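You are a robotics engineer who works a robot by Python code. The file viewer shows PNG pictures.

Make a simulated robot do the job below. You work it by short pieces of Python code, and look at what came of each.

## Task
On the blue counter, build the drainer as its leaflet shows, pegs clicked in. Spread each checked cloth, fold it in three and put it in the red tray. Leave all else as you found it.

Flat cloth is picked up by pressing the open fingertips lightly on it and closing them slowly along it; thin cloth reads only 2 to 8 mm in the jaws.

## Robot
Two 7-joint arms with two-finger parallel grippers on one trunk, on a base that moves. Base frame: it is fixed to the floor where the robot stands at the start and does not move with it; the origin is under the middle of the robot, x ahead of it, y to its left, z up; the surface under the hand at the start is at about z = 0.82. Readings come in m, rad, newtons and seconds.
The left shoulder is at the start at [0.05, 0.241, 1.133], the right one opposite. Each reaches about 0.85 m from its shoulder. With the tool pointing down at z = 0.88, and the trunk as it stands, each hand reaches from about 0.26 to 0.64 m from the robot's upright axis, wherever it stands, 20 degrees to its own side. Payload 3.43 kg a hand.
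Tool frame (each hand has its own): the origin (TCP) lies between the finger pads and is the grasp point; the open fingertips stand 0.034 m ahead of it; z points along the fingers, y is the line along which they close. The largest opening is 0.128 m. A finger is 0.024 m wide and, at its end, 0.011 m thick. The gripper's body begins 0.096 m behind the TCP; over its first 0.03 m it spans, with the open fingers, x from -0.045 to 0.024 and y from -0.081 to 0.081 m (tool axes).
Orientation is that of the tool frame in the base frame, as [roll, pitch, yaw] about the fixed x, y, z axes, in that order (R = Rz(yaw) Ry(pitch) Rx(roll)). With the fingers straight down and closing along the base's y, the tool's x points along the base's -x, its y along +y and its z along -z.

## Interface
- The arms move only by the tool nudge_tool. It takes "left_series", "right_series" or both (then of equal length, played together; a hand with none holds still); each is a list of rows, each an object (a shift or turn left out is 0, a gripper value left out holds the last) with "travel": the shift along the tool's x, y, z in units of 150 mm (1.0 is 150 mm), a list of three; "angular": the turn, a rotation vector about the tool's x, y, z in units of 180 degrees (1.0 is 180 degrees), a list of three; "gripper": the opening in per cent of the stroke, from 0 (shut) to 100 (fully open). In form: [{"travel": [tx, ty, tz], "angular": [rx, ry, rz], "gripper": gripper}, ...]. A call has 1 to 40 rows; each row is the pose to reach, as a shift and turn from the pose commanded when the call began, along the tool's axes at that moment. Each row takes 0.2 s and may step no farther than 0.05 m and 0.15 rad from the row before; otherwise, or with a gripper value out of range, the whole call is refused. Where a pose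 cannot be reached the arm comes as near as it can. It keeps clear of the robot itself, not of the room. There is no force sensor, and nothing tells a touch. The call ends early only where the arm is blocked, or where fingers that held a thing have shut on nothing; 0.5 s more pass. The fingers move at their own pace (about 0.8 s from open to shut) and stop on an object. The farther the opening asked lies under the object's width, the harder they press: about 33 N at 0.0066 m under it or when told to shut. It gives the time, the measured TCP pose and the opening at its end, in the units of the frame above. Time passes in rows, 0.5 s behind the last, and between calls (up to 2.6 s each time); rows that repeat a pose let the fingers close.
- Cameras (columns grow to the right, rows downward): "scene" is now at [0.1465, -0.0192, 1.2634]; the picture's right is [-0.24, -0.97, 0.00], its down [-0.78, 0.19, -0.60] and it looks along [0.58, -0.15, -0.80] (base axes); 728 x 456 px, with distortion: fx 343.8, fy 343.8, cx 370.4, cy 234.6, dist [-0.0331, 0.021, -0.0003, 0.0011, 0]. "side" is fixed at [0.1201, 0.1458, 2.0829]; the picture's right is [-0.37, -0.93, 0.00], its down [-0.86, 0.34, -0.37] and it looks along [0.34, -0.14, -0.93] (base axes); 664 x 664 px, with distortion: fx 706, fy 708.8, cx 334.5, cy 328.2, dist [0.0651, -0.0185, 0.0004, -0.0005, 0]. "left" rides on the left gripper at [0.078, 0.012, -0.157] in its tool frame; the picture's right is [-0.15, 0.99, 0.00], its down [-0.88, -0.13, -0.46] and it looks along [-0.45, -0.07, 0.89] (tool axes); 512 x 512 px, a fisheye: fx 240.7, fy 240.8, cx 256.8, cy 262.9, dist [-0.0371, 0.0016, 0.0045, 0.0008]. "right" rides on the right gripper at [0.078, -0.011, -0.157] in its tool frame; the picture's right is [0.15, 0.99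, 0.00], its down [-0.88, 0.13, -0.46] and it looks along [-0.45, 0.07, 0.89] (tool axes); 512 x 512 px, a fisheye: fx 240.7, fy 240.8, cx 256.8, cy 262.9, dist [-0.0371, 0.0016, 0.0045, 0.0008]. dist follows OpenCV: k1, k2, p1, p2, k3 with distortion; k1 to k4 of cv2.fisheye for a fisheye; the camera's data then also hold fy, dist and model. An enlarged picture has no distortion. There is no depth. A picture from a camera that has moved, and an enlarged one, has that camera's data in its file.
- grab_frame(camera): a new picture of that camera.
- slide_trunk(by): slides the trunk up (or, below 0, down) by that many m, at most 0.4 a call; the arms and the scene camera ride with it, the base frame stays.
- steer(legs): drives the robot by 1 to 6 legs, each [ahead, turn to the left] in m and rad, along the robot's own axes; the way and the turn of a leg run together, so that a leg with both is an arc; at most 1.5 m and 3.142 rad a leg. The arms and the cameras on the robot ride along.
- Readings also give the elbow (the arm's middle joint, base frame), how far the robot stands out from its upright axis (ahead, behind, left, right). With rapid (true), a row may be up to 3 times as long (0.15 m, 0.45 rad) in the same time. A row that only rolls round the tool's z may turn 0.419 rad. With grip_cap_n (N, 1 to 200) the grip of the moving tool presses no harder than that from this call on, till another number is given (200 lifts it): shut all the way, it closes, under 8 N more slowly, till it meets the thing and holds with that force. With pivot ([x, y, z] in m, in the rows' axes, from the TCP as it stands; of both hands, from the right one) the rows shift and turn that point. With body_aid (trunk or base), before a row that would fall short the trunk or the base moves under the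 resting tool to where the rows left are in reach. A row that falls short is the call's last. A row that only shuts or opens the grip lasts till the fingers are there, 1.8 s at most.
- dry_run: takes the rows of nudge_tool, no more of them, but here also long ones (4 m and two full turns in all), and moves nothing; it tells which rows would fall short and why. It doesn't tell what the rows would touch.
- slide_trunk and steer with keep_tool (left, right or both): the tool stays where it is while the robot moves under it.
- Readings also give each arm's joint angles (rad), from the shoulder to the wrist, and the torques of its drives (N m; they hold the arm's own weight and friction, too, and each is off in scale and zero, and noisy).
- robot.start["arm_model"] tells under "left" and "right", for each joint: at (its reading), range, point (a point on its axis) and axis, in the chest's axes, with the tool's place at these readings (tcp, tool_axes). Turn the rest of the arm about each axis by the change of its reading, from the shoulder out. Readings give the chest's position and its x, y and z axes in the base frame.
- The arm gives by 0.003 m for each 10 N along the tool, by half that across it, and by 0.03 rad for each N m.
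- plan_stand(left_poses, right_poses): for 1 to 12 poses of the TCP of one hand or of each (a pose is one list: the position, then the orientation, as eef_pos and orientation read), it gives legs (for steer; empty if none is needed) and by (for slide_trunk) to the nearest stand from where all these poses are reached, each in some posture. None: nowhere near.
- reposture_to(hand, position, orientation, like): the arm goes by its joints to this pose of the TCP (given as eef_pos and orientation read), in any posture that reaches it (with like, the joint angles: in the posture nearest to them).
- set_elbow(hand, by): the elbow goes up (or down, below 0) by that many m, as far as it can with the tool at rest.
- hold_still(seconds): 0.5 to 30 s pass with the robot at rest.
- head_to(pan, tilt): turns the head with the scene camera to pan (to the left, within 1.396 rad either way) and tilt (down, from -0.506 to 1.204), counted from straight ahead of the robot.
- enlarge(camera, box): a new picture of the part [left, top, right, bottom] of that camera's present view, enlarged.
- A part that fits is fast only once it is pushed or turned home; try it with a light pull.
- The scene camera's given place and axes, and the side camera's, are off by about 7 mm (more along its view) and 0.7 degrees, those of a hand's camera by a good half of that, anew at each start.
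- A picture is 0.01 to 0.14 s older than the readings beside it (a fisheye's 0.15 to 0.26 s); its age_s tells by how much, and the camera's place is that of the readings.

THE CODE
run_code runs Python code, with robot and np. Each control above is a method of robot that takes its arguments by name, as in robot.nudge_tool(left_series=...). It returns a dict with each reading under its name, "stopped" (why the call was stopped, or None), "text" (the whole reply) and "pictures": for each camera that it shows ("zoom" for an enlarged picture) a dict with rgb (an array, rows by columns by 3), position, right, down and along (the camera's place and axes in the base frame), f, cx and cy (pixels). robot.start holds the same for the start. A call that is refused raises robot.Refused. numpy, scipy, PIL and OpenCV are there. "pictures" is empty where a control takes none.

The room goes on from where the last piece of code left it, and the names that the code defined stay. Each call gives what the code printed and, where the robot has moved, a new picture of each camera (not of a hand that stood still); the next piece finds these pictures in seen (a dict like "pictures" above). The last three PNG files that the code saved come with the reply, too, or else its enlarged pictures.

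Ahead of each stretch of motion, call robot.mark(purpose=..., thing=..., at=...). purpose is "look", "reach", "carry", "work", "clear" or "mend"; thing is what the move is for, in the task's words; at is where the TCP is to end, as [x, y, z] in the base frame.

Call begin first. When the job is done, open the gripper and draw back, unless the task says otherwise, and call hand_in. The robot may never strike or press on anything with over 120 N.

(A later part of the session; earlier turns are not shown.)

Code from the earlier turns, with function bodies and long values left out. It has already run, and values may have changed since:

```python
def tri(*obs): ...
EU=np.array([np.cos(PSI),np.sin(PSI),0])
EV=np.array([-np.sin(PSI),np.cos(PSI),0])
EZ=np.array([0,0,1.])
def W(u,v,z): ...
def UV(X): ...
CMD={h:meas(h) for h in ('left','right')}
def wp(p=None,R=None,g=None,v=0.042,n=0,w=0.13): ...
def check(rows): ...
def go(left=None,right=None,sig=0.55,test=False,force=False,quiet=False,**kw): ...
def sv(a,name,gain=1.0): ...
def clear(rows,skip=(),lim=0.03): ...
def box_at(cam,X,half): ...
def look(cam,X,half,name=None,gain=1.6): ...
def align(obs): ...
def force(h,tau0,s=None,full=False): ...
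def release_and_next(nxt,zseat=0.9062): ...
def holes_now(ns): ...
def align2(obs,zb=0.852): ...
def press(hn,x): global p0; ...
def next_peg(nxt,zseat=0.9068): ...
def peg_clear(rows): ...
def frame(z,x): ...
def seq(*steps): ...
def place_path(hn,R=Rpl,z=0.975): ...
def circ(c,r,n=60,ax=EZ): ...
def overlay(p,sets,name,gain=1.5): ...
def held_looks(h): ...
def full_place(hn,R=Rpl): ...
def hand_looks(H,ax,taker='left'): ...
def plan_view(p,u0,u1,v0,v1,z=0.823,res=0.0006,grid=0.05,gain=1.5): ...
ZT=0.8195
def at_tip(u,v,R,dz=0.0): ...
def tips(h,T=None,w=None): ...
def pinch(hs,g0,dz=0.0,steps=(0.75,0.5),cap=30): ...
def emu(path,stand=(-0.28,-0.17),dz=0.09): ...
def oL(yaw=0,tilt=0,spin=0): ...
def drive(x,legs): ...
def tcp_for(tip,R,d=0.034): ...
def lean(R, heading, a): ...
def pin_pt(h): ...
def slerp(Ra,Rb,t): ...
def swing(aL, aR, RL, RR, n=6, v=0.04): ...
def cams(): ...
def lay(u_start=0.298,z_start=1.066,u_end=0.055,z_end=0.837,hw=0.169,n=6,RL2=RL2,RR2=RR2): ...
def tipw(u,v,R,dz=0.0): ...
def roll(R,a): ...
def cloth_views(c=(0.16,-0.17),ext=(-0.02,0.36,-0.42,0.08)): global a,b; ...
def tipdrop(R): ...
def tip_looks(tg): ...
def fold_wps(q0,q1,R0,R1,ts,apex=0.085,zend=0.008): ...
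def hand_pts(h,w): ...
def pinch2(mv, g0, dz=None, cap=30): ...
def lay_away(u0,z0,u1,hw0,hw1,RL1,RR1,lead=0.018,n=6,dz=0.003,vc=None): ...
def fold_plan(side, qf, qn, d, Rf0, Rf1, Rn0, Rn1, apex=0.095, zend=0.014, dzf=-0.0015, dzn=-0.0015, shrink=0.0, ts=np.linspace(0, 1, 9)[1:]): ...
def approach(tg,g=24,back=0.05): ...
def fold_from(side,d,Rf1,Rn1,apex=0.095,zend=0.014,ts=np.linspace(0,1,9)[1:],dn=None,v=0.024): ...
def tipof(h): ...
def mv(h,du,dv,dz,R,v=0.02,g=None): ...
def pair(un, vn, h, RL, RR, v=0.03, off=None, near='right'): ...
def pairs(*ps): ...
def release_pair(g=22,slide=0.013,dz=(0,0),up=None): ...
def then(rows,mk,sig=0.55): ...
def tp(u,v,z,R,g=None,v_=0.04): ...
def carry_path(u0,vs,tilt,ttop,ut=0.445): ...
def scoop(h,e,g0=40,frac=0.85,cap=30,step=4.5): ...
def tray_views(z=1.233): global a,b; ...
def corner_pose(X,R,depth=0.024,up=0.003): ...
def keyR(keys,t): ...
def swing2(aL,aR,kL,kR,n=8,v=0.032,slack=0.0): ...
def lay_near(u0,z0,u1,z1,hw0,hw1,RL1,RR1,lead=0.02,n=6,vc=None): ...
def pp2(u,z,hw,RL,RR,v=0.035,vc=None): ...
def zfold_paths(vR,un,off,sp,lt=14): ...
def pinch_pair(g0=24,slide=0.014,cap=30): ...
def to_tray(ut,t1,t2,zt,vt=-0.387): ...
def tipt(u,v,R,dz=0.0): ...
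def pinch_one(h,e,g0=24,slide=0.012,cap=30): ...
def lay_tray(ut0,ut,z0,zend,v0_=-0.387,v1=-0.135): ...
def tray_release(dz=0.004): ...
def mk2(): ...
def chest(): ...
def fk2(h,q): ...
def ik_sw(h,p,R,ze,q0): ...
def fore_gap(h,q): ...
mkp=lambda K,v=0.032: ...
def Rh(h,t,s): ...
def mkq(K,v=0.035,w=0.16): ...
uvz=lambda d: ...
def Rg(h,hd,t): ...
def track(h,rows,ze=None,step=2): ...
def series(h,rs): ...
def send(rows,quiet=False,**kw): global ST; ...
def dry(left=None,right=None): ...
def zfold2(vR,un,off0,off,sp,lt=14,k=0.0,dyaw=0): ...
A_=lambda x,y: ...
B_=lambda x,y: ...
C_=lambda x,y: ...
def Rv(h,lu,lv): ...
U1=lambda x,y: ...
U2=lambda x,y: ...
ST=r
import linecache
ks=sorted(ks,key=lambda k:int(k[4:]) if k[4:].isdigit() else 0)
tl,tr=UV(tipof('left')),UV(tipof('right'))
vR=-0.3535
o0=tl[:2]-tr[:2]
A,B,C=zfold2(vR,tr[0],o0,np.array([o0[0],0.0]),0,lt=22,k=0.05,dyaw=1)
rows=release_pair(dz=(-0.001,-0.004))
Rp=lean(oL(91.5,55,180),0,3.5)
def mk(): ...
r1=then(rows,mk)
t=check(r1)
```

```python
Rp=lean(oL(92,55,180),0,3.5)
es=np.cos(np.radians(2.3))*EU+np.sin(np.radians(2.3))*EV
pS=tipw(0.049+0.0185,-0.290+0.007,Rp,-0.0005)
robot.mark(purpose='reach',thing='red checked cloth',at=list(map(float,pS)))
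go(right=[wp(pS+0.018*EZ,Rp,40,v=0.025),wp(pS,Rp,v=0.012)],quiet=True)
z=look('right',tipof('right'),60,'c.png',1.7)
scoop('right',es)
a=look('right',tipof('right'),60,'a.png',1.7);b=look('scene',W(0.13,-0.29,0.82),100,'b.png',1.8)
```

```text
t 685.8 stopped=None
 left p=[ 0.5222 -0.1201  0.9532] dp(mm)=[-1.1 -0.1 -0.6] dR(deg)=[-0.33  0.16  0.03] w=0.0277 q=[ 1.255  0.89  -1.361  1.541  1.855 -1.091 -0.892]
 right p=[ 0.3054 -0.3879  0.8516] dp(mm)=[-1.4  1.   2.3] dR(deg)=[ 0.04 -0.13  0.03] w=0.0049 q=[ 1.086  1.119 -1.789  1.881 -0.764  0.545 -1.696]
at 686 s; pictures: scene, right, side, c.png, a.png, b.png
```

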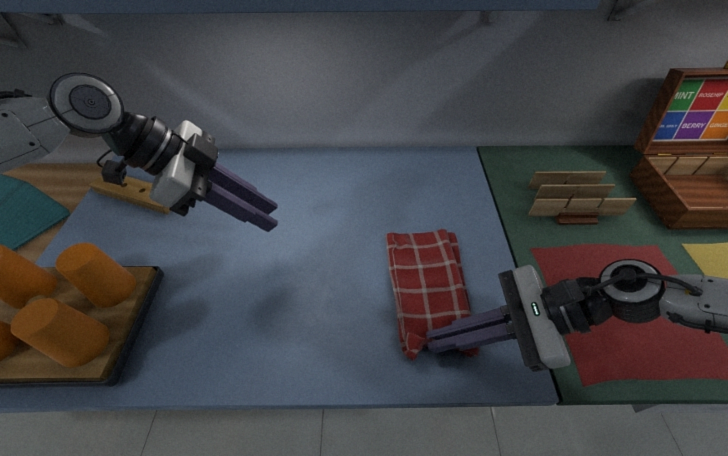

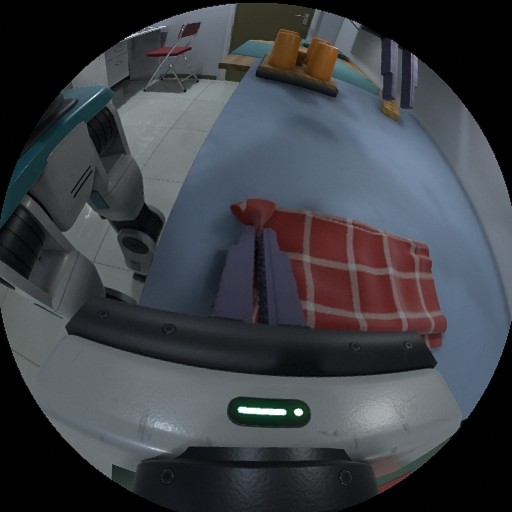

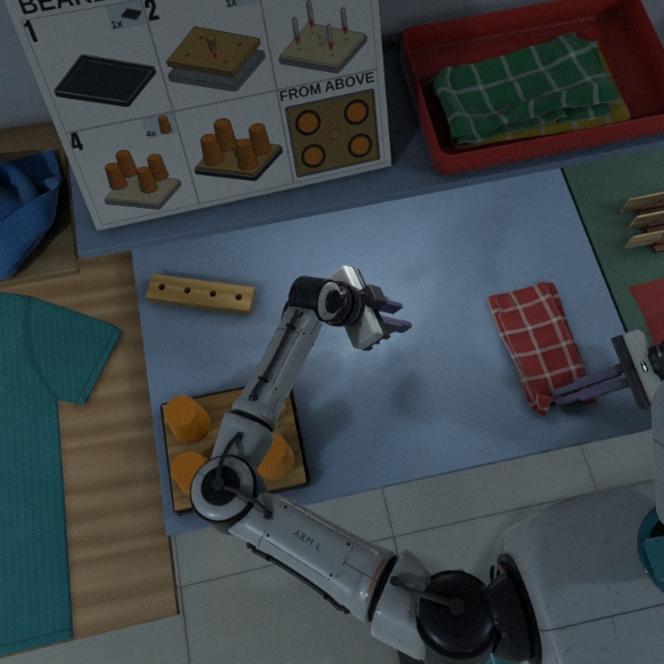

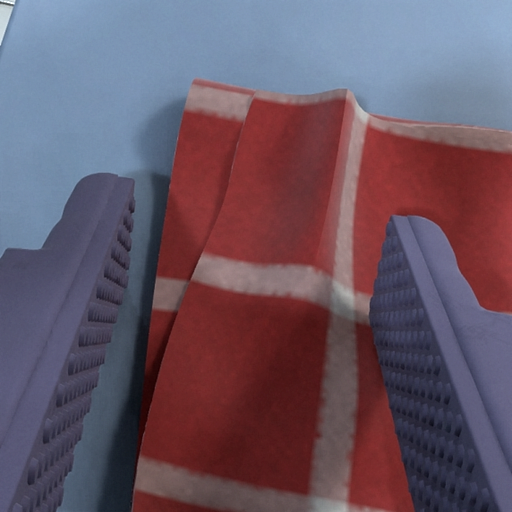

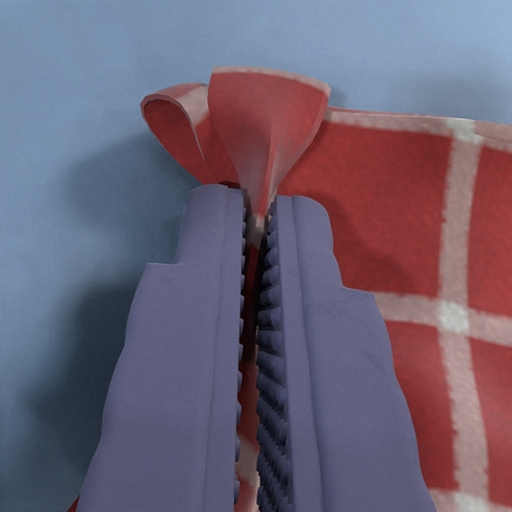

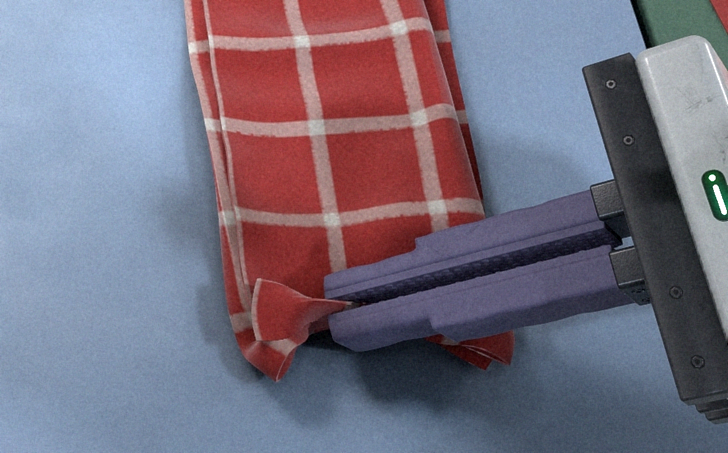

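```python
t0=UV(tipof('right'));print(t0)
Rr=[tp(t0[0]+0.012,t0[1]+0.001,ZT+0.06,Rp,v_=0.025),tp(t0[0]+0.06,t0[1]+0.002,ZT+0.17,oL(91,55,180),v_=0.033),tp(0.19,t0[1]+0.002,ZT+0.25,oL(88,55,180),v_=0.033),tp(0.20,t0[1]-0.006,ZT+0.31,oL(78,55,180),v_=0.03)]
rows=go(right=Rr,sig=0.8,test=True);clear(rows,lim=0.04)
robot.mark(purpose='carry',thing='red checked cloth',at=list(map(float,rows['right'][-1][0])))
if 'every row' in check(rows):
    send(rows)
    a=look('scene',W(0.2,-0.29,1.0),150,'a.png',2.0);b=look('left',W(0.2,-0.29,1.0),90,'b.png',2.4);c=look('side',W(0.2,-0.29,1.0),80,'c.png',2.2)
```

```text
[ 0.0856 -0.2777  0.832 ]
13 rows: every row is in reach
clearance: {'r:counter': (0.004, 0)}
t 689.0 stopped=None
 left p=[ 0.5225 -0.1203  0.953 ] dp(mm)=[-0.8 -0.3 -0.8] dR(deg)=[-0.33  0.16  0.03] w=0.0277 q=[ 1.253  0.888 -1.363  1.541  1.855 -1.089 -0.894]
 right p=[ 0.4136 -0.4114  1.1465] dp(mm)=[-0.5  0.1 -0.2] dR(deg)=[-0.04 -0.11  0.09] w=0.0049 q=[ 1.777  1.143 -1.632  1.899 -0.819  0.901 -0.801]
at 690 s; pictures: scene, right, side, a.png, b.png, c.png
```

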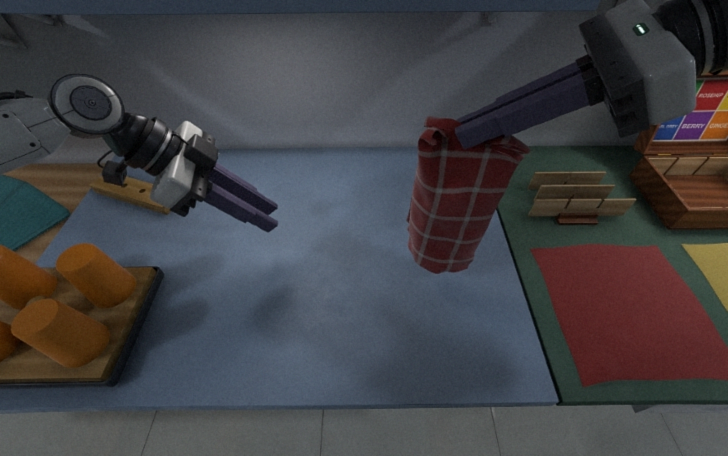

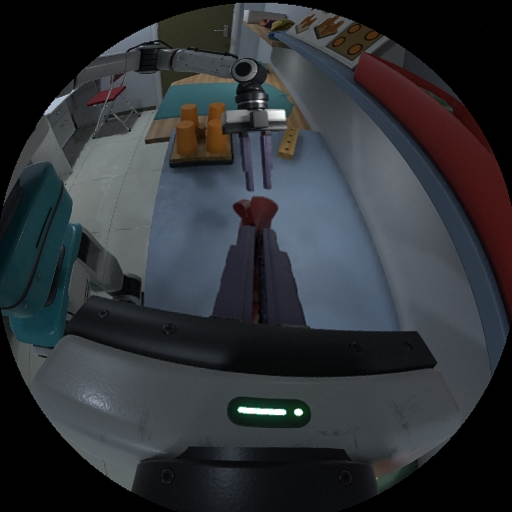

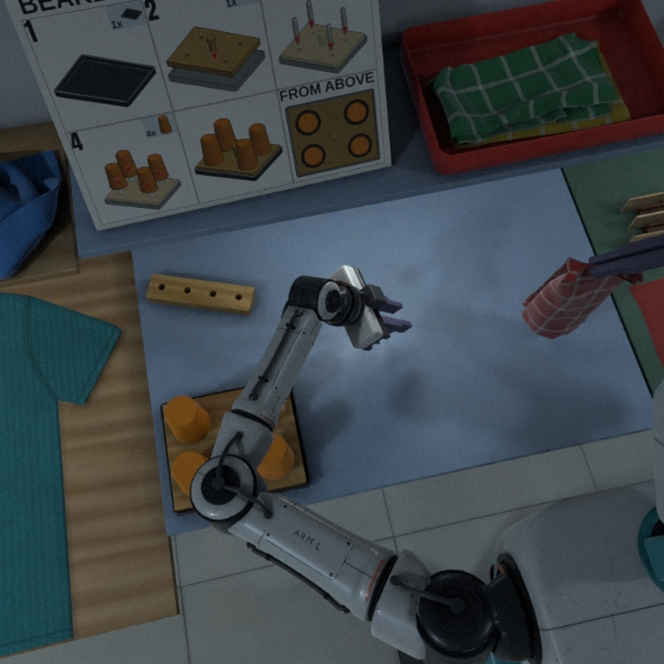

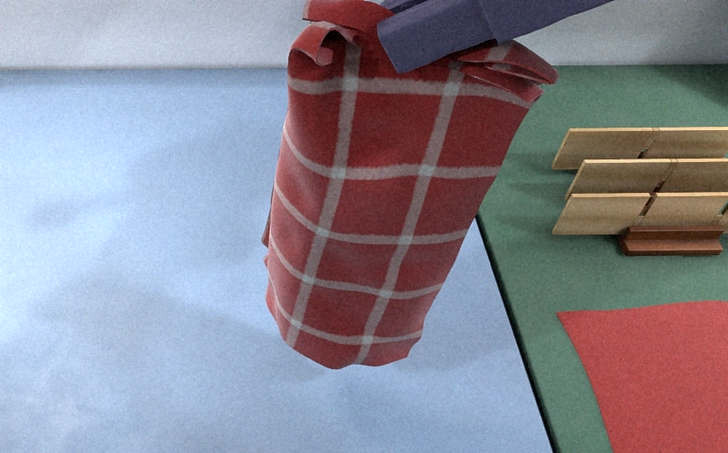

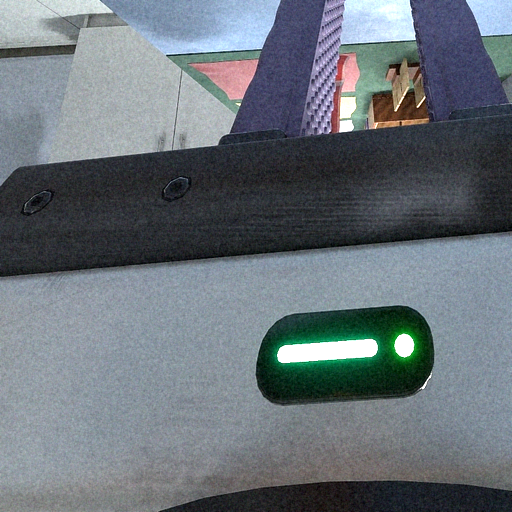

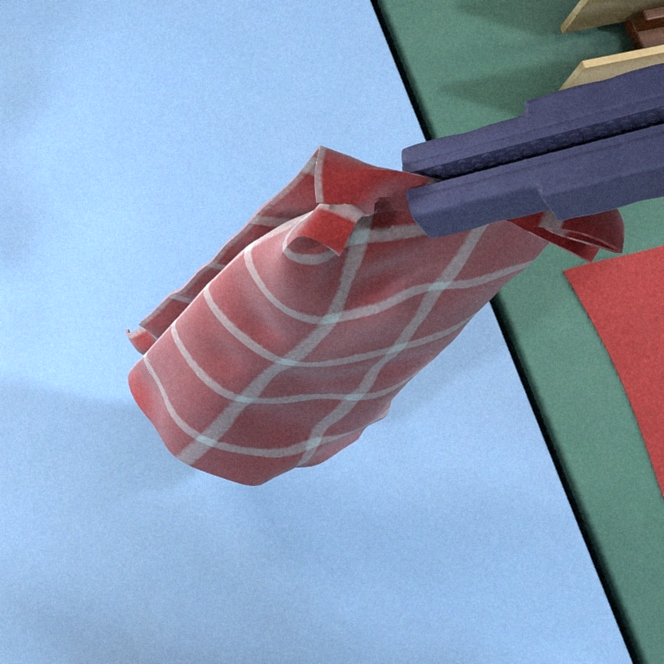

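```python
k0=ks.index('code245')
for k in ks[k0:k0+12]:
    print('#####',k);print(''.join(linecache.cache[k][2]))
b=look('side',W(0.45,-0.24,1.25),150);sv(plan_view(b,0.32,0.60,-0.44,-0.04,z=1.243,gain=1.9),'a.png')
```

```text
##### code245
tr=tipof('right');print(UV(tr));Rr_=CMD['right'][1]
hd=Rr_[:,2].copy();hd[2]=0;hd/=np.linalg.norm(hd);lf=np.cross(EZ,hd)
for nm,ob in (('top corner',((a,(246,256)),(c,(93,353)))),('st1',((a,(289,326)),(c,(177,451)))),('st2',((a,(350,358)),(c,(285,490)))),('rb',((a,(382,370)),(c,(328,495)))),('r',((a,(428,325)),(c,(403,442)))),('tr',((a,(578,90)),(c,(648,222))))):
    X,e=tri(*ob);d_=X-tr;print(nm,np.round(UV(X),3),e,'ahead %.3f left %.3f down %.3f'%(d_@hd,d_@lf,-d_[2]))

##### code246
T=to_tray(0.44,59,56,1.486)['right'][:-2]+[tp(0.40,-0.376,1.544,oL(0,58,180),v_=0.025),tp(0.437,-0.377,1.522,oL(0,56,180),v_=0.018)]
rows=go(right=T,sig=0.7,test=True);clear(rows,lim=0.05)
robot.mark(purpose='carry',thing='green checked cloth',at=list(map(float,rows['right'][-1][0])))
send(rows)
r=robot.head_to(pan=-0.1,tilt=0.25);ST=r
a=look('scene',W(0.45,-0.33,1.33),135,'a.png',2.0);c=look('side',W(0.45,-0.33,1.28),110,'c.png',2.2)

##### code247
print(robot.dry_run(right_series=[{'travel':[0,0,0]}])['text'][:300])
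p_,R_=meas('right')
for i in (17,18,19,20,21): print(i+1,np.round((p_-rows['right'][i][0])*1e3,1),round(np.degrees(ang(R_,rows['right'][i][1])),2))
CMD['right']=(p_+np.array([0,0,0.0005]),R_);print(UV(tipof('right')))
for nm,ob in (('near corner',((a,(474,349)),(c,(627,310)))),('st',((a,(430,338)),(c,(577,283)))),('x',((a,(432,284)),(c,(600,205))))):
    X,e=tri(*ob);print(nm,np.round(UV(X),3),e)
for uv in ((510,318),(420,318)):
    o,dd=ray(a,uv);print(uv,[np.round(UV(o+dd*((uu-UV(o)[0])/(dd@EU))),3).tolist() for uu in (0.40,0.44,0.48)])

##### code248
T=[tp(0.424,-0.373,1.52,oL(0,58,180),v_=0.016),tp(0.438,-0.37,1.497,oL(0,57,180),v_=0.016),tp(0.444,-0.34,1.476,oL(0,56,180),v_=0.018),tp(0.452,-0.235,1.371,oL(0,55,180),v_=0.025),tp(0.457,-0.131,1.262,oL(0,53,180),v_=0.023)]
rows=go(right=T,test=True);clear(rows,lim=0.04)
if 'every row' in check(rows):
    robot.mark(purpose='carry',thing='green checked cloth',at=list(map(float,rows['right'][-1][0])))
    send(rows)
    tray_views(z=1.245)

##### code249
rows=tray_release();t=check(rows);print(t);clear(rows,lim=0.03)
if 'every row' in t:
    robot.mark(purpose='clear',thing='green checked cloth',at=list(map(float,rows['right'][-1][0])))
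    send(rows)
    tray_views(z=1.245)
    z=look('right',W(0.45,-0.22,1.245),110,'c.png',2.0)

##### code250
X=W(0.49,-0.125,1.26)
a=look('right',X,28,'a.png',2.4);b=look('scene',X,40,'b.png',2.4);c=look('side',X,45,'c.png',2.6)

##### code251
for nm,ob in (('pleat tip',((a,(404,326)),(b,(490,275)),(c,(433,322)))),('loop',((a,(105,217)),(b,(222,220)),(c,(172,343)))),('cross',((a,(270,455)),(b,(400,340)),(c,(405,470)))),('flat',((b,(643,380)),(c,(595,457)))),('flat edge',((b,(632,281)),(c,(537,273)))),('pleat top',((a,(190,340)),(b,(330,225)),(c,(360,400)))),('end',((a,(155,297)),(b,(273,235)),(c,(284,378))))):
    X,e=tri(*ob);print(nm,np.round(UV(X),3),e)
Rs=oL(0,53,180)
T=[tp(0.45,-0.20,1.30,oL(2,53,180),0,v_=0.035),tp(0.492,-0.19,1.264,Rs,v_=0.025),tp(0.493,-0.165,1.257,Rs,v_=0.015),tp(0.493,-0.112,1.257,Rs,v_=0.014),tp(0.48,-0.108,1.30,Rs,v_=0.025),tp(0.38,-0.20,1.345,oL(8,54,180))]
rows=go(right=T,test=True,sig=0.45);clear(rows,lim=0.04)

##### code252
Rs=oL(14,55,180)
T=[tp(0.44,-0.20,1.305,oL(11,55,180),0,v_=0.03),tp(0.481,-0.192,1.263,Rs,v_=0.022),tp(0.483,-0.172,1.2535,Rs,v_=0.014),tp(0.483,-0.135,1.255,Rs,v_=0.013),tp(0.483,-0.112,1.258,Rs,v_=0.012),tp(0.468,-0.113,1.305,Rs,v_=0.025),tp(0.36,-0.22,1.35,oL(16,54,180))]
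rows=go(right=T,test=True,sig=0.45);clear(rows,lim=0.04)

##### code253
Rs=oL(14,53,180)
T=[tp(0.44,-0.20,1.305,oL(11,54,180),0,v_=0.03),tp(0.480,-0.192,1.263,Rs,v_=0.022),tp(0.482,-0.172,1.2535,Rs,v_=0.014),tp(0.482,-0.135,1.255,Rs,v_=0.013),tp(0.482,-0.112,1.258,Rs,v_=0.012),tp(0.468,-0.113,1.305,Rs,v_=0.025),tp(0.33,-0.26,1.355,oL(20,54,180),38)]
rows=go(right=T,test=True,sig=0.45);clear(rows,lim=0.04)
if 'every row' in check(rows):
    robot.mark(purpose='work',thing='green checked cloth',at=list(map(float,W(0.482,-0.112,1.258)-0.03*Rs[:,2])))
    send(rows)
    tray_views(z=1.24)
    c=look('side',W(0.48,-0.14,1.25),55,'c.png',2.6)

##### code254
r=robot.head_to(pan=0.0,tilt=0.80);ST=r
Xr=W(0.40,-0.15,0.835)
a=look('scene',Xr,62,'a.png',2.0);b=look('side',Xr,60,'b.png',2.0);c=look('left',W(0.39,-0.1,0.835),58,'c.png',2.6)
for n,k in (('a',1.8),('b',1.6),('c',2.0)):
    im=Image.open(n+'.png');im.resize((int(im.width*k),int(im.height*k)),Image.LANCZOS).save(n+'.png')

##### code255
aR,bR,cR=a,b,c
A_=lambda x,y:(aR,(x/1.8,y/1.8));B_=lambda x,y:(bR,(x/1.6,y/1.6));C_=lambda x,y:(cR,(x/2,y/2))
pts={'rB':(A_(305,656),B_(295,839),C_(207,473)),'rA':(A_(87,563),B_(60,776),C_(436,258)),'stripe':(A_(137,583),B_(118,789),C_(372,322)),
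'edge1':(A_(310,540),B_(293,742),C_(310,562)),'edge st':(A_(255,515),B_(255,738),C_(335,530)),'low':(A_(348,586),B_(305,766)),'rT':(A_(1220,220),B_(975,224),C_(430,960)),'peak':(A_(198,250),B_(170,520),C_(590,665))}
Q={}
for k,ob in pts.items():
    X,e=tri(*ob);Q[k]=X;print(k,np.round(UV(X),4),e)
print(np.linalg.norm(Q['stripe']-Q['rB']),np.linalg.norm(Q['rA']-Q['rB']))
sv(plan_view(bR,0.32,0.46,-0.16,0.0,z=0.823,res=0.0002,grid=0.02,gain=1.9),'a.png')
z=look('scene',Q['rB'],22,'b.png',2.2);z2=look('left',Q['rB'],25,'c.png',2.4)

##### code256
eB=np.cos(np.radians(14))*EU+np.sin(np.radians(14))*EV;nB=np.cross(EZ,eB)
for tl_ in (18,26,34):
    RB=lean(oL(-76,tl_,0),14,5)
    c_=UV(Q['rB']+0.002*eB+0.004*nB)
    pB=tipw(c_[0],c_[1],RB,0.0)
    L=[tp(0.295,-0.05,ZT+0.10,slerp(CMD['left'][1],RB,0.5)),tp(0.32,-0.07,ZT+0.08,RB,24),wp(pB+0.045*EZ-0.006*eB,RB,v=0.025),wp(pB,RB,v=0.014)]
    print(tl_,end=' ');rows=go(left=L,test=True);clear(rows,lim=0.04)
at 690 s; pictures: a.png
```

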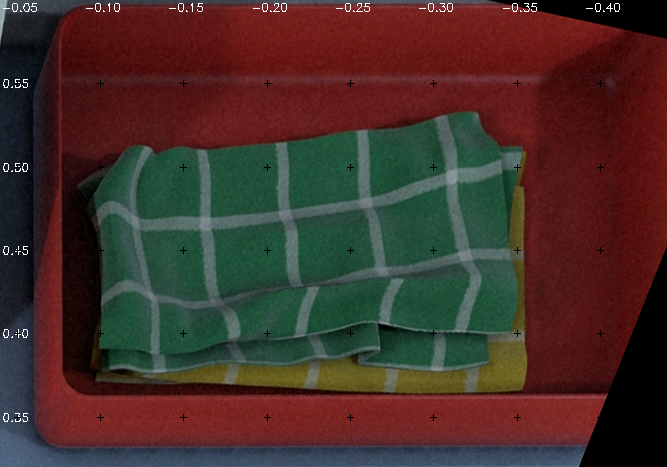

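```python
trp=tipof('right');print(UV(trp));Rr_=CMD['right'][1]
hd=Rr_[:,2].copy();hd[2]=0;hd/=np.linalg.norm(hd);lf=np.cross(EZ,hd)
for nm,ob in (('top corner',((a,(263,243)),(c,(129,333)))),('st1',((a,(290,346)),(c,(183,462)))),('mid',((a,(335,368)),(c,(253,485)))),('st2',((a,(358,363)),(c,(300,465)))),('rb',((a,(408,356)),(c,(358,437)))),('tr',((a,(557,70)),(c,(622,245))))):
    X,e=tri(*ob);d_=X-trp;print(nm,np.round(UV(X),3),e,'ahead %.3f left %.3f down %.3f'%(d_@hd,d_@lf,-d_[2]))
T=to_tray(0.44,59,56,1.486)['right'][:-2]+[tp(0.40,-0.376,1.544,oL(0,58,180),v_=0.025),tp(0.422,-0.374,1.526,oL(0,58,180),v_=0.016)]
rows=go(right=T,sig=0.7,test=True);clear(rows,lim=0.05)
```

```text
[ 0.2    -0.2837  1.1295]
top corner [ 0.242 -0.238  0.935] [0.0039, 0.0039] ahead 0.054 left -0.032 down 0.194
st1 [ 0.197 -0.259  0.883] [0.0013, 0.0013] ahead 0.023 left 0.008 down 0.247
mid [ 0.182 -0.288  0.877] [0.0018, 0.0018] ahead -0.008 left 0.017 down 0.253
st2 [ 0.183 -0.305  0.885] [0.0012, 0.0012] ahead -0.024 left 0.013 down 0.245
rb [ 0.195 -0.341  0.873] [0.0009, 0.0009] ahead -0.058 left -0.007 down 0.257
tr [ 0.161 -0.34   1.136] [0.0007, 0.0007] ahead -0.064 left 0.026 down -0.007
21 rows: every row is in reach
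clearance: {}
at 690 s; pictures: scene, side
```

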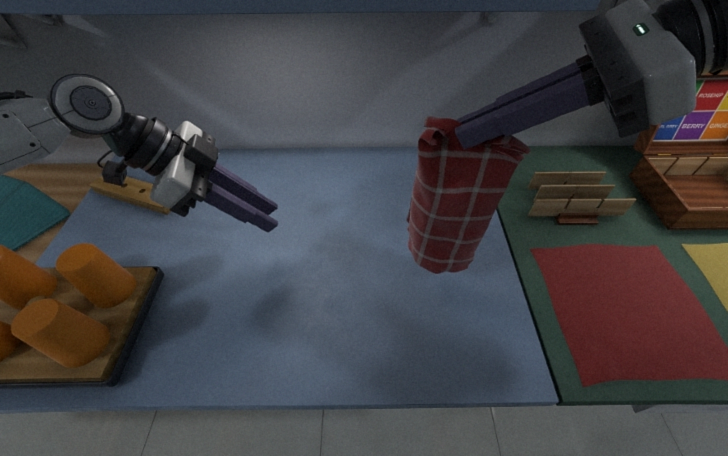

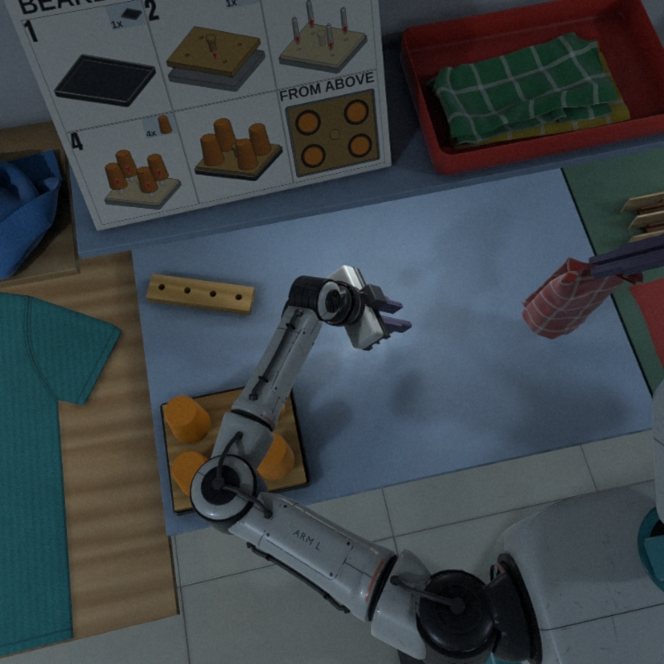

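```python
T=to_tray(0.44,59,56,1.486)['right'][:-2]+[tp(0.40,-0.376,1.544,oL(0,58,180),v_=0.025),tp(0.420,-0.374,1.530,oL(0,58,180),v_=0.016)]
rows=go(right=T,sig=0.7,test=True);clear(rows,lim=0.05)
if 'every row' in check(rows):
    robot.mark(purpose='carry',thing='red checked cloth',at=list(map(float,rows['right'][-1][0])))
    send(rows)
    r=robot.head_to(pan=-0.1,tilt=0.25);ST=r
    a=look('scene',W(0.45,-0.33,1.33),135,'a.png',2.0);c=look('side',W(0.45,-0.33,1.28),110,'c.png',2.2)
```

```text
21 rows: every row is in reach
clearance: {}
t 695.0 stopped=None
 left p=[ 0.5225 -0.1203  0.953 ] dp(mm)=[-0.8 -0.3 -0.8] dR(deg)=[-0.33  0.16  0.03] w=0.0277 q=[ 1.253  0.888 -1.363  1.541  1.855 -1.091 -0.894]
 right p=[ 0.6006 -0.5082  1.5451] dp(mm)=[-0.2  0.2 -0.8] dR(deg)=[0.18 0.05 0.04] w=0.0047 q=[ 2.409  0.01  -1.752  0.159 -1.419  1.372  0.152]
at 697 s; pictures: scene, right, side, a.png, c.png
```

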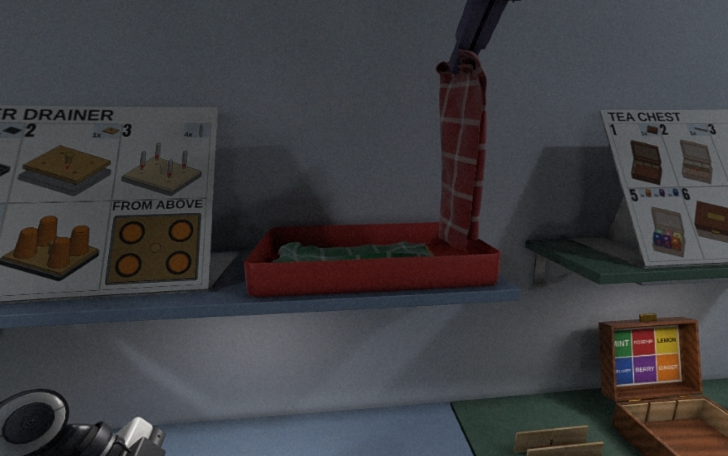

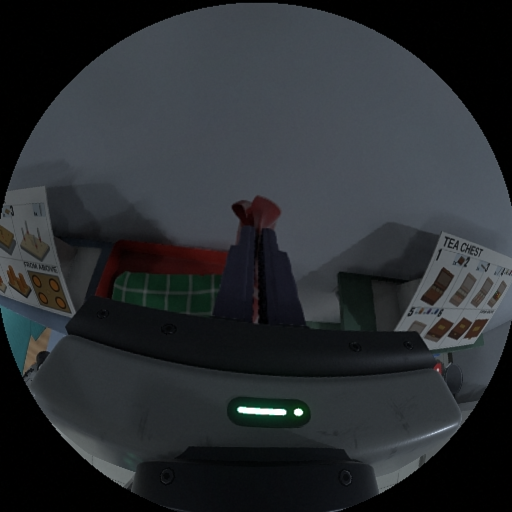

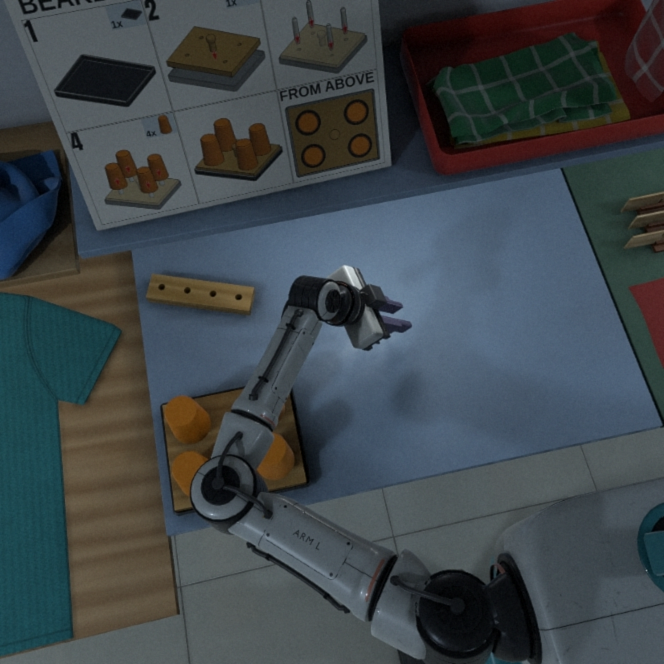

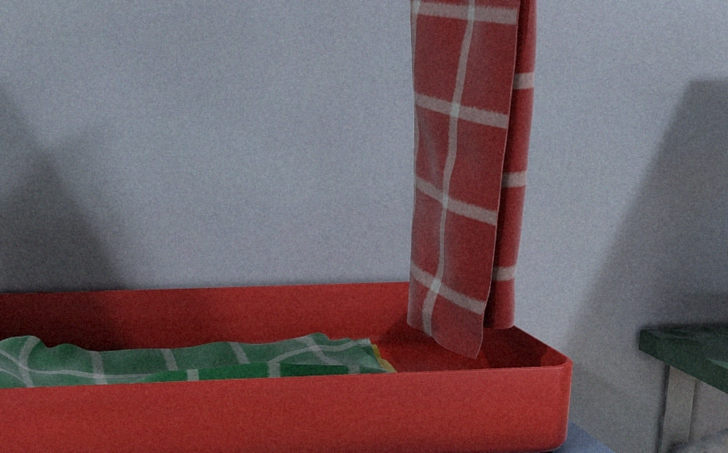

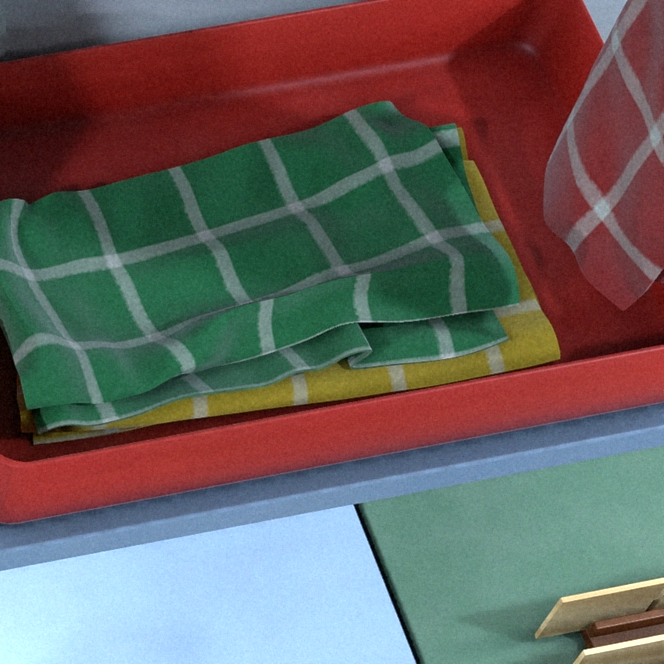

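```python
T=[tp(0.429,-0.375,1.512,oL(0,57.5,180),v_=0.016),tp(0.439,-0.372,1.491,oL(0,57,180),v_=0.016),tp(0.445,-0.346,1.474,oL(0,56,180),v_=0.018),tp(0.451,-0.243,1.374,oL(0,55,180),v_=0.025),tp(0.455,-0.143,1.272,oL(0,53,180),v_=0.023)]
rows=go(right=T,test=True);clear(rows,lim=0.04)
if 'every row' in check(rows):
    robot.mark(purpose='carry',thing='red checked cloth',at=list(map(float,rows['right'][-1][0])))
    send(rows)
    tray_views(z=1.25)
```

```text
19 rows: every row is in reach
clearance: {'r:shelf': (0.037, 18)}
t 700.8 stopped=None
 left p=[ 0.5225 -0.1204  0.9531] dp(mm)=[-0.8 -0.4 -0.7] dR(deg)=[-0.33  0.16  0.03] w=0.0277 q=[ 1.253  0.888 -1.363  1.541  1.855 -1.089 -0.894]
 right p=[ 0.6728 -0.2867  1.2897] dp(mm)=[-0.4 -0.7 -0.4] dR(deg)=[ 0.12 -0.02 -0.07] w=0.0047 q=[ 2.155 -0.119 -1.943  0.819 -1.609  1.107  1.014]
at 701 s; pictures: scene, right, side, a.png, b.png
```

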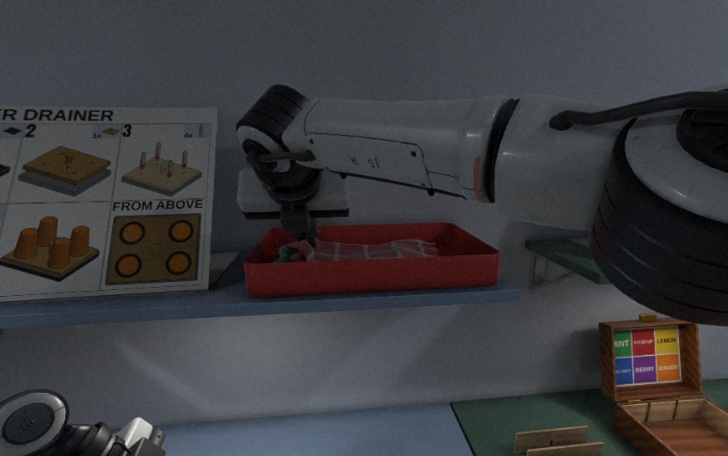

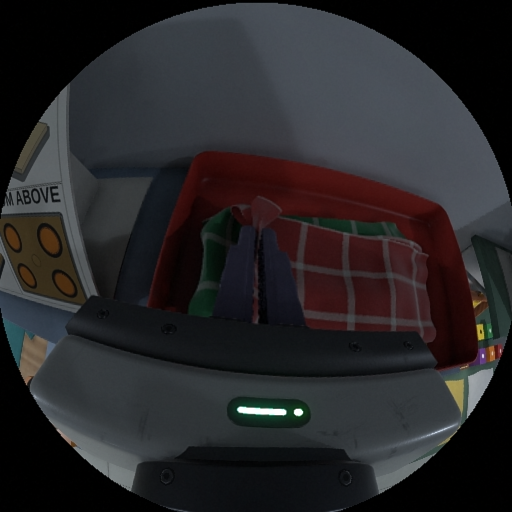

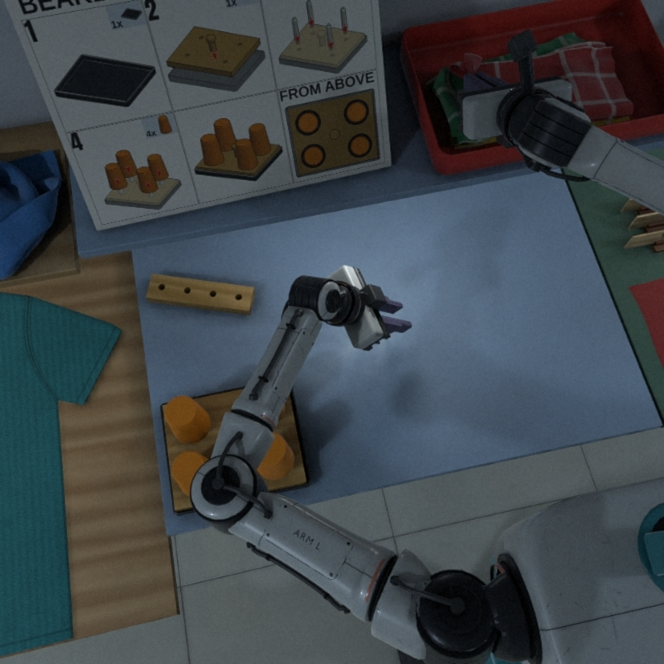

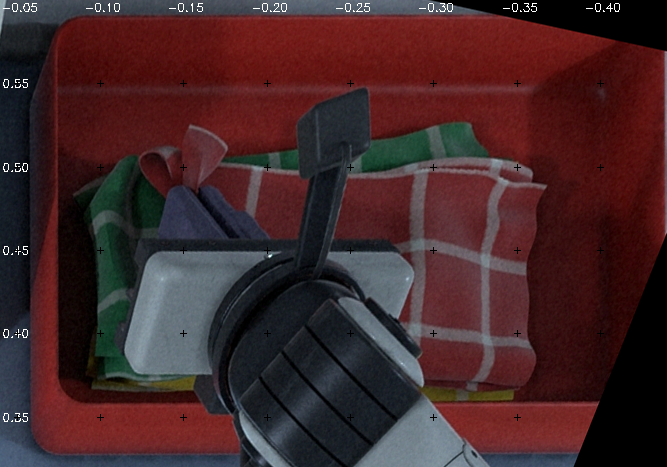

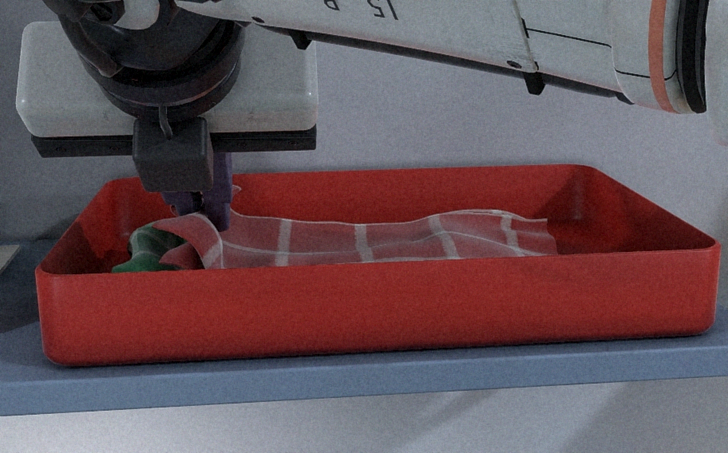

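```python
rows=tray_release();t=check(rows);print(t);clear(rows,lim=0.03)
if 'every row' in t:
    robot.mark(purpose='clear',thing='red checked cloth',at=list(map(float,rows['right'][-1][0])))
    send(rows)
    tray_views(z=1.252)
    z=look('right',W(0.45,-0.22,1.25),110,'c.png',2.0)
```

```text
every row is in reach
clearance: {'r:rimL': (0.025, 3)}
t 703.5 stopped=None
 left p=[ 0.5226 -0.1204  0.9529] dp(mm)=[-0.7 -0.4 -0.9] dR(deg)=[-0.33  0.25 -0.04] w=0.0277 q=[ 1.253  0.888 -1.363  1.541  1.857 -1.089 -0.894]
 right p=[ 0.5891 -0.3343  1.3619] dp(mm)=[-0.4 -0.5 -0.7] dR(deg)=[ 0.12 -0.09  0.24] w=0.0388 q=[ 2.382  0.243 -1.869  1.3   -1.546  1.121  0.977]
at 703 s; pictures: scene, right, side, a.png, b.png, c.png
```

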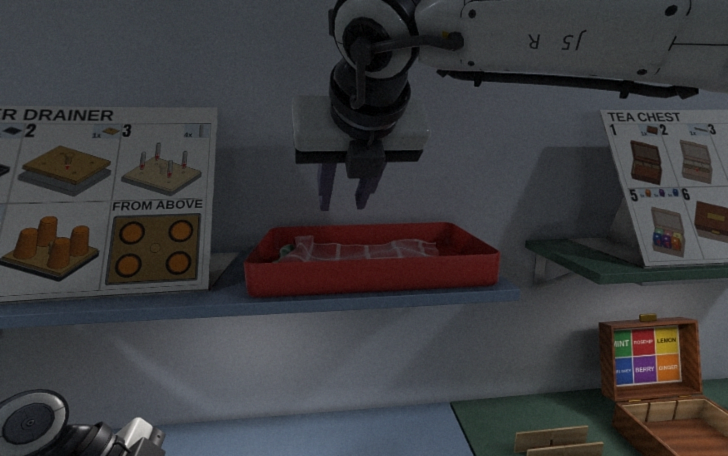

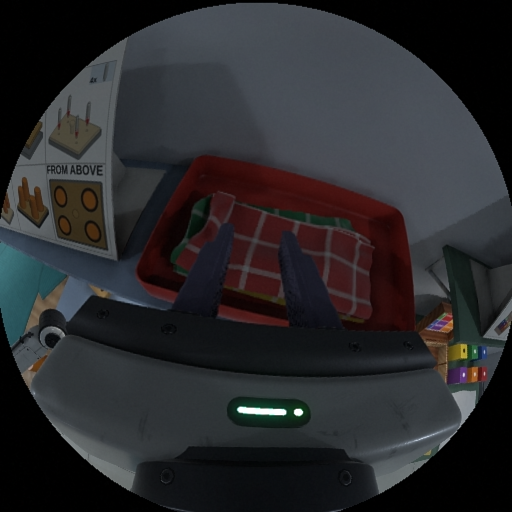

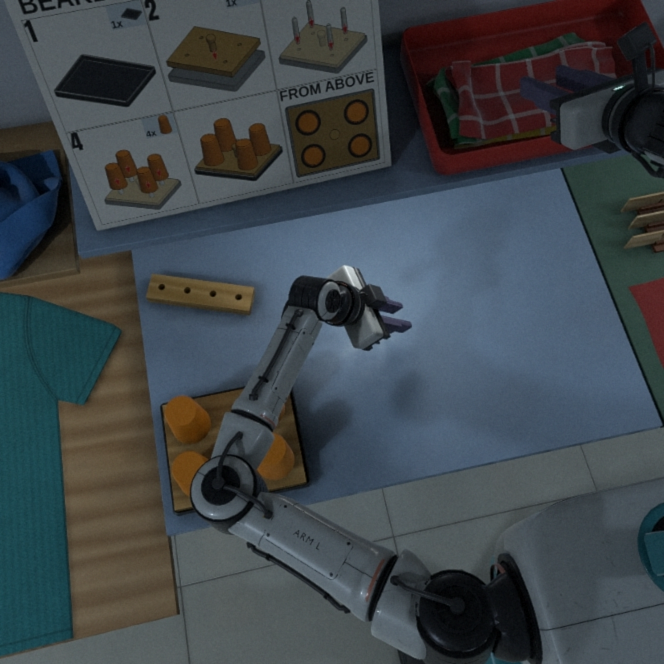

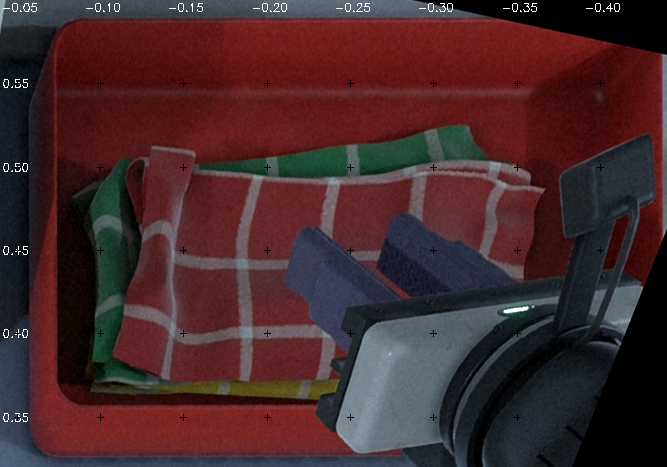

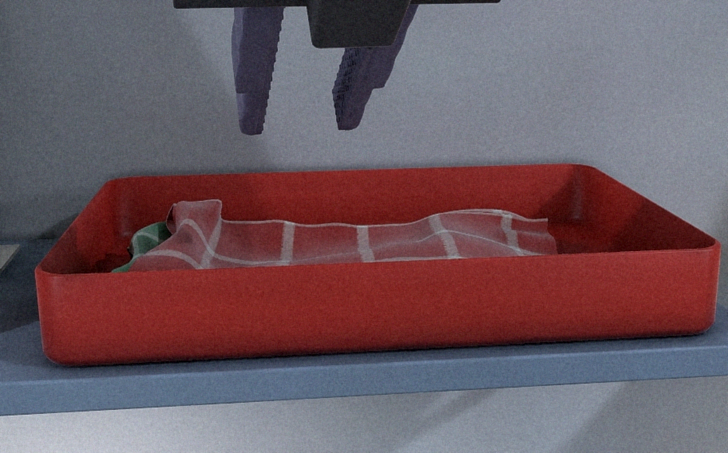

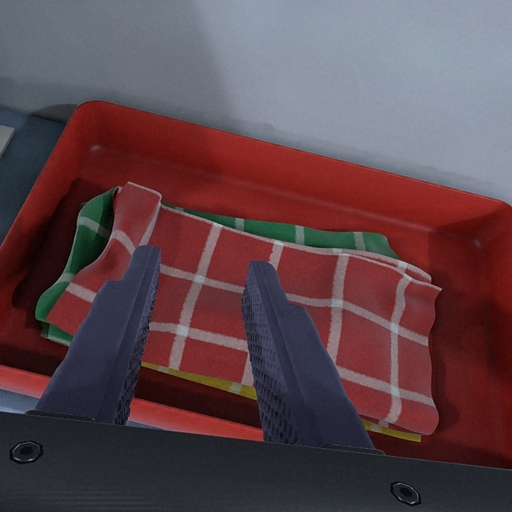

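```python
X=W(0.485,-0.138,1.265)
a=look('right',X,30,'a.png',2.4);b=look('scene',X,40,'b.png',2.4);c=look('side',X,48,'c.png',2.6)
```

```text
at 703 s; pictures: a.png, b.png, c.png
```

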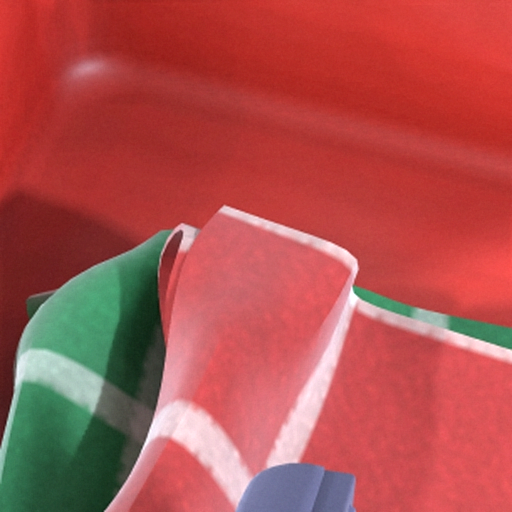

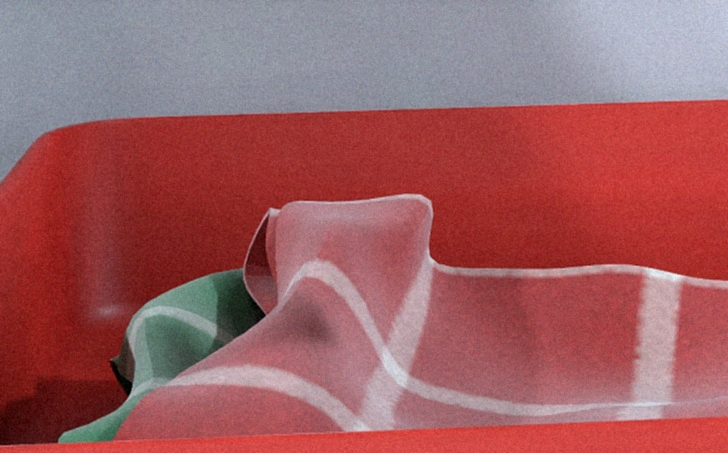

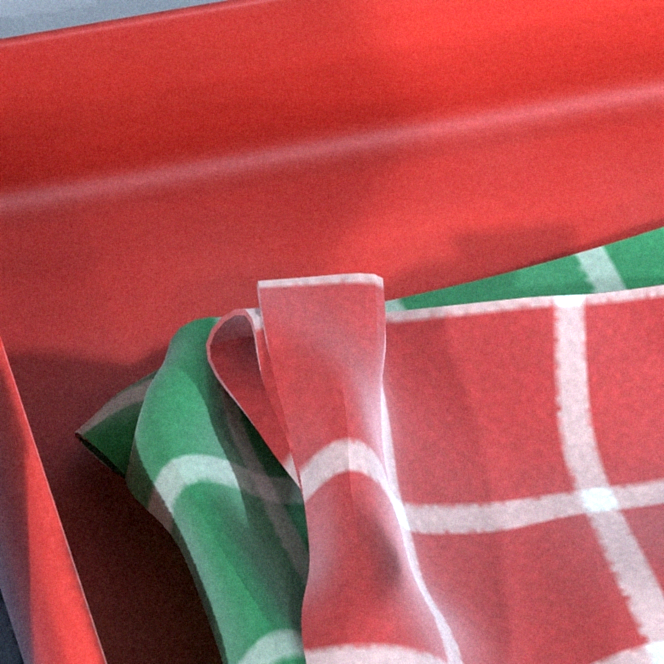

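```python
for nm,ob in (('corner',((a,(224,208)),(b,(283,204)),(c,(259,282)))),('pleat',((a,(355,260)),(b,(429,200)),(c,(381,276)))),('foot',((a,(354,302)),(b,(434,266)),(c,(388,318)))),('loop',((a,(180,226)),(b,(271,210)),(c,(243,312)))),('st top',((a,(178,408)),(b,(316,266)),(c,(345,452)))),('cross',((b,(395,378)),(c,(403,517)))),('flat',((b,(648,408)),(c,(598,499)))),('flat edge',((b,(662,274)),(c,(568,300)))),('green top',((a,(35,362)),(b,(155,312)),(c,(195,467)))),('green far',((a,(165,232)),(b,(235,271)),(c,(205,319))))):
    X,e=tri(*ob);print(nm,np.round(UV(X),3),e)
```

```text
corner [ 0.497 -0.124  1.267] [0.0027, 0.0027, 0.0019]
pleat [ 0.493 -0.151  1.268] [0.0023, 0.001, 0.0017]
foot [ 0.491 -0.152  1.256] [0.0007, 0.0018, 0.0021]
loop [ 0.49  -0.12   1.267] [0.0018, 0.0004, 0.0015]
st top [ 0.453 -0.132  1.266] [0.0013, 0.0005, 0.0011]
cross [ 0.45  -0.146  1.246] [0.0007, 0.0007]
flat [ 0.452 -0.191  1.238] [0.0007, 0.0007]
flat edge [ 0.493 -0.194  1.252] [0.0003, 0.0003]
green top [ 0.461 -0.103  1.257] [0.0016, 0.0009, 0.0019]
green far [ 0.499 -0.114  1.255] [0.0018, 0.0025, 0.0034]
at 703 s; pictures: none, as the robot has not moved
```

```python
Rs=oL(14,53,180)
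T=[tp(0.44,-0.20,1.312,oL(11,54,180),0,v_=0.03),tp(0.478,-0.190,1.273,Rs,v_=0.022),tp(0.481,-0.172,1.2655,Rs,v_=0.014),tp(0.481,-0.135,1.266,Rs,v_=0.013),tp(0.481,-0.112,1.270,Rs,v_=0.012),tp(0.468,-0.113,1.315,Rs,v_=0.025),tp(0.33,-0.26,1.36,oL(20,54,180),60)]
rows=go(right=T,test=True,sig=0.45);clear(rows,lim=0.04)
if 'every row' in check(rows):
    robot.mark(purpose='work',thing='red checked cloth',at=list(map(float,W(0.481,-0.112,1.270)-0.03*Rs[:,2])))
    send(rows)
    tray_views(z=1.25)
    c=look('side',W(0.48,-0.14,1.255),55,'c.png',2.6)
```

```text
20 rows: every row is in reach
clearance: {'r:shelf': (0.031, 7), 'r:rimF': (0.032, 7), 'r:rimL': (0.014, 11)}
t 707.9 stopped=None
 left p=[ 0.5225 -0.1202  0.9529] dp(mm)=[-0.8 -0.2 -0.9] dR(deg)=[-0.33  0.25 -0.04] w=0.0277 q=[ 1.253  0.89  -1.363  1.541  1.855 -1.091 -0.894]
 right p=[ 0.5308 -0.3906  1.3776] dp(mm)=[-0.4 -0.3 -0. ] dR(deg)=[ 0.14 -0.06  0.1 ] w=0.0773 q=[ 2.412  0.579 -1.772  1.56  -1.461  1.1    0.726]
at 708 s; pictures: scene, right, side, a.png, b.png, c.png
```

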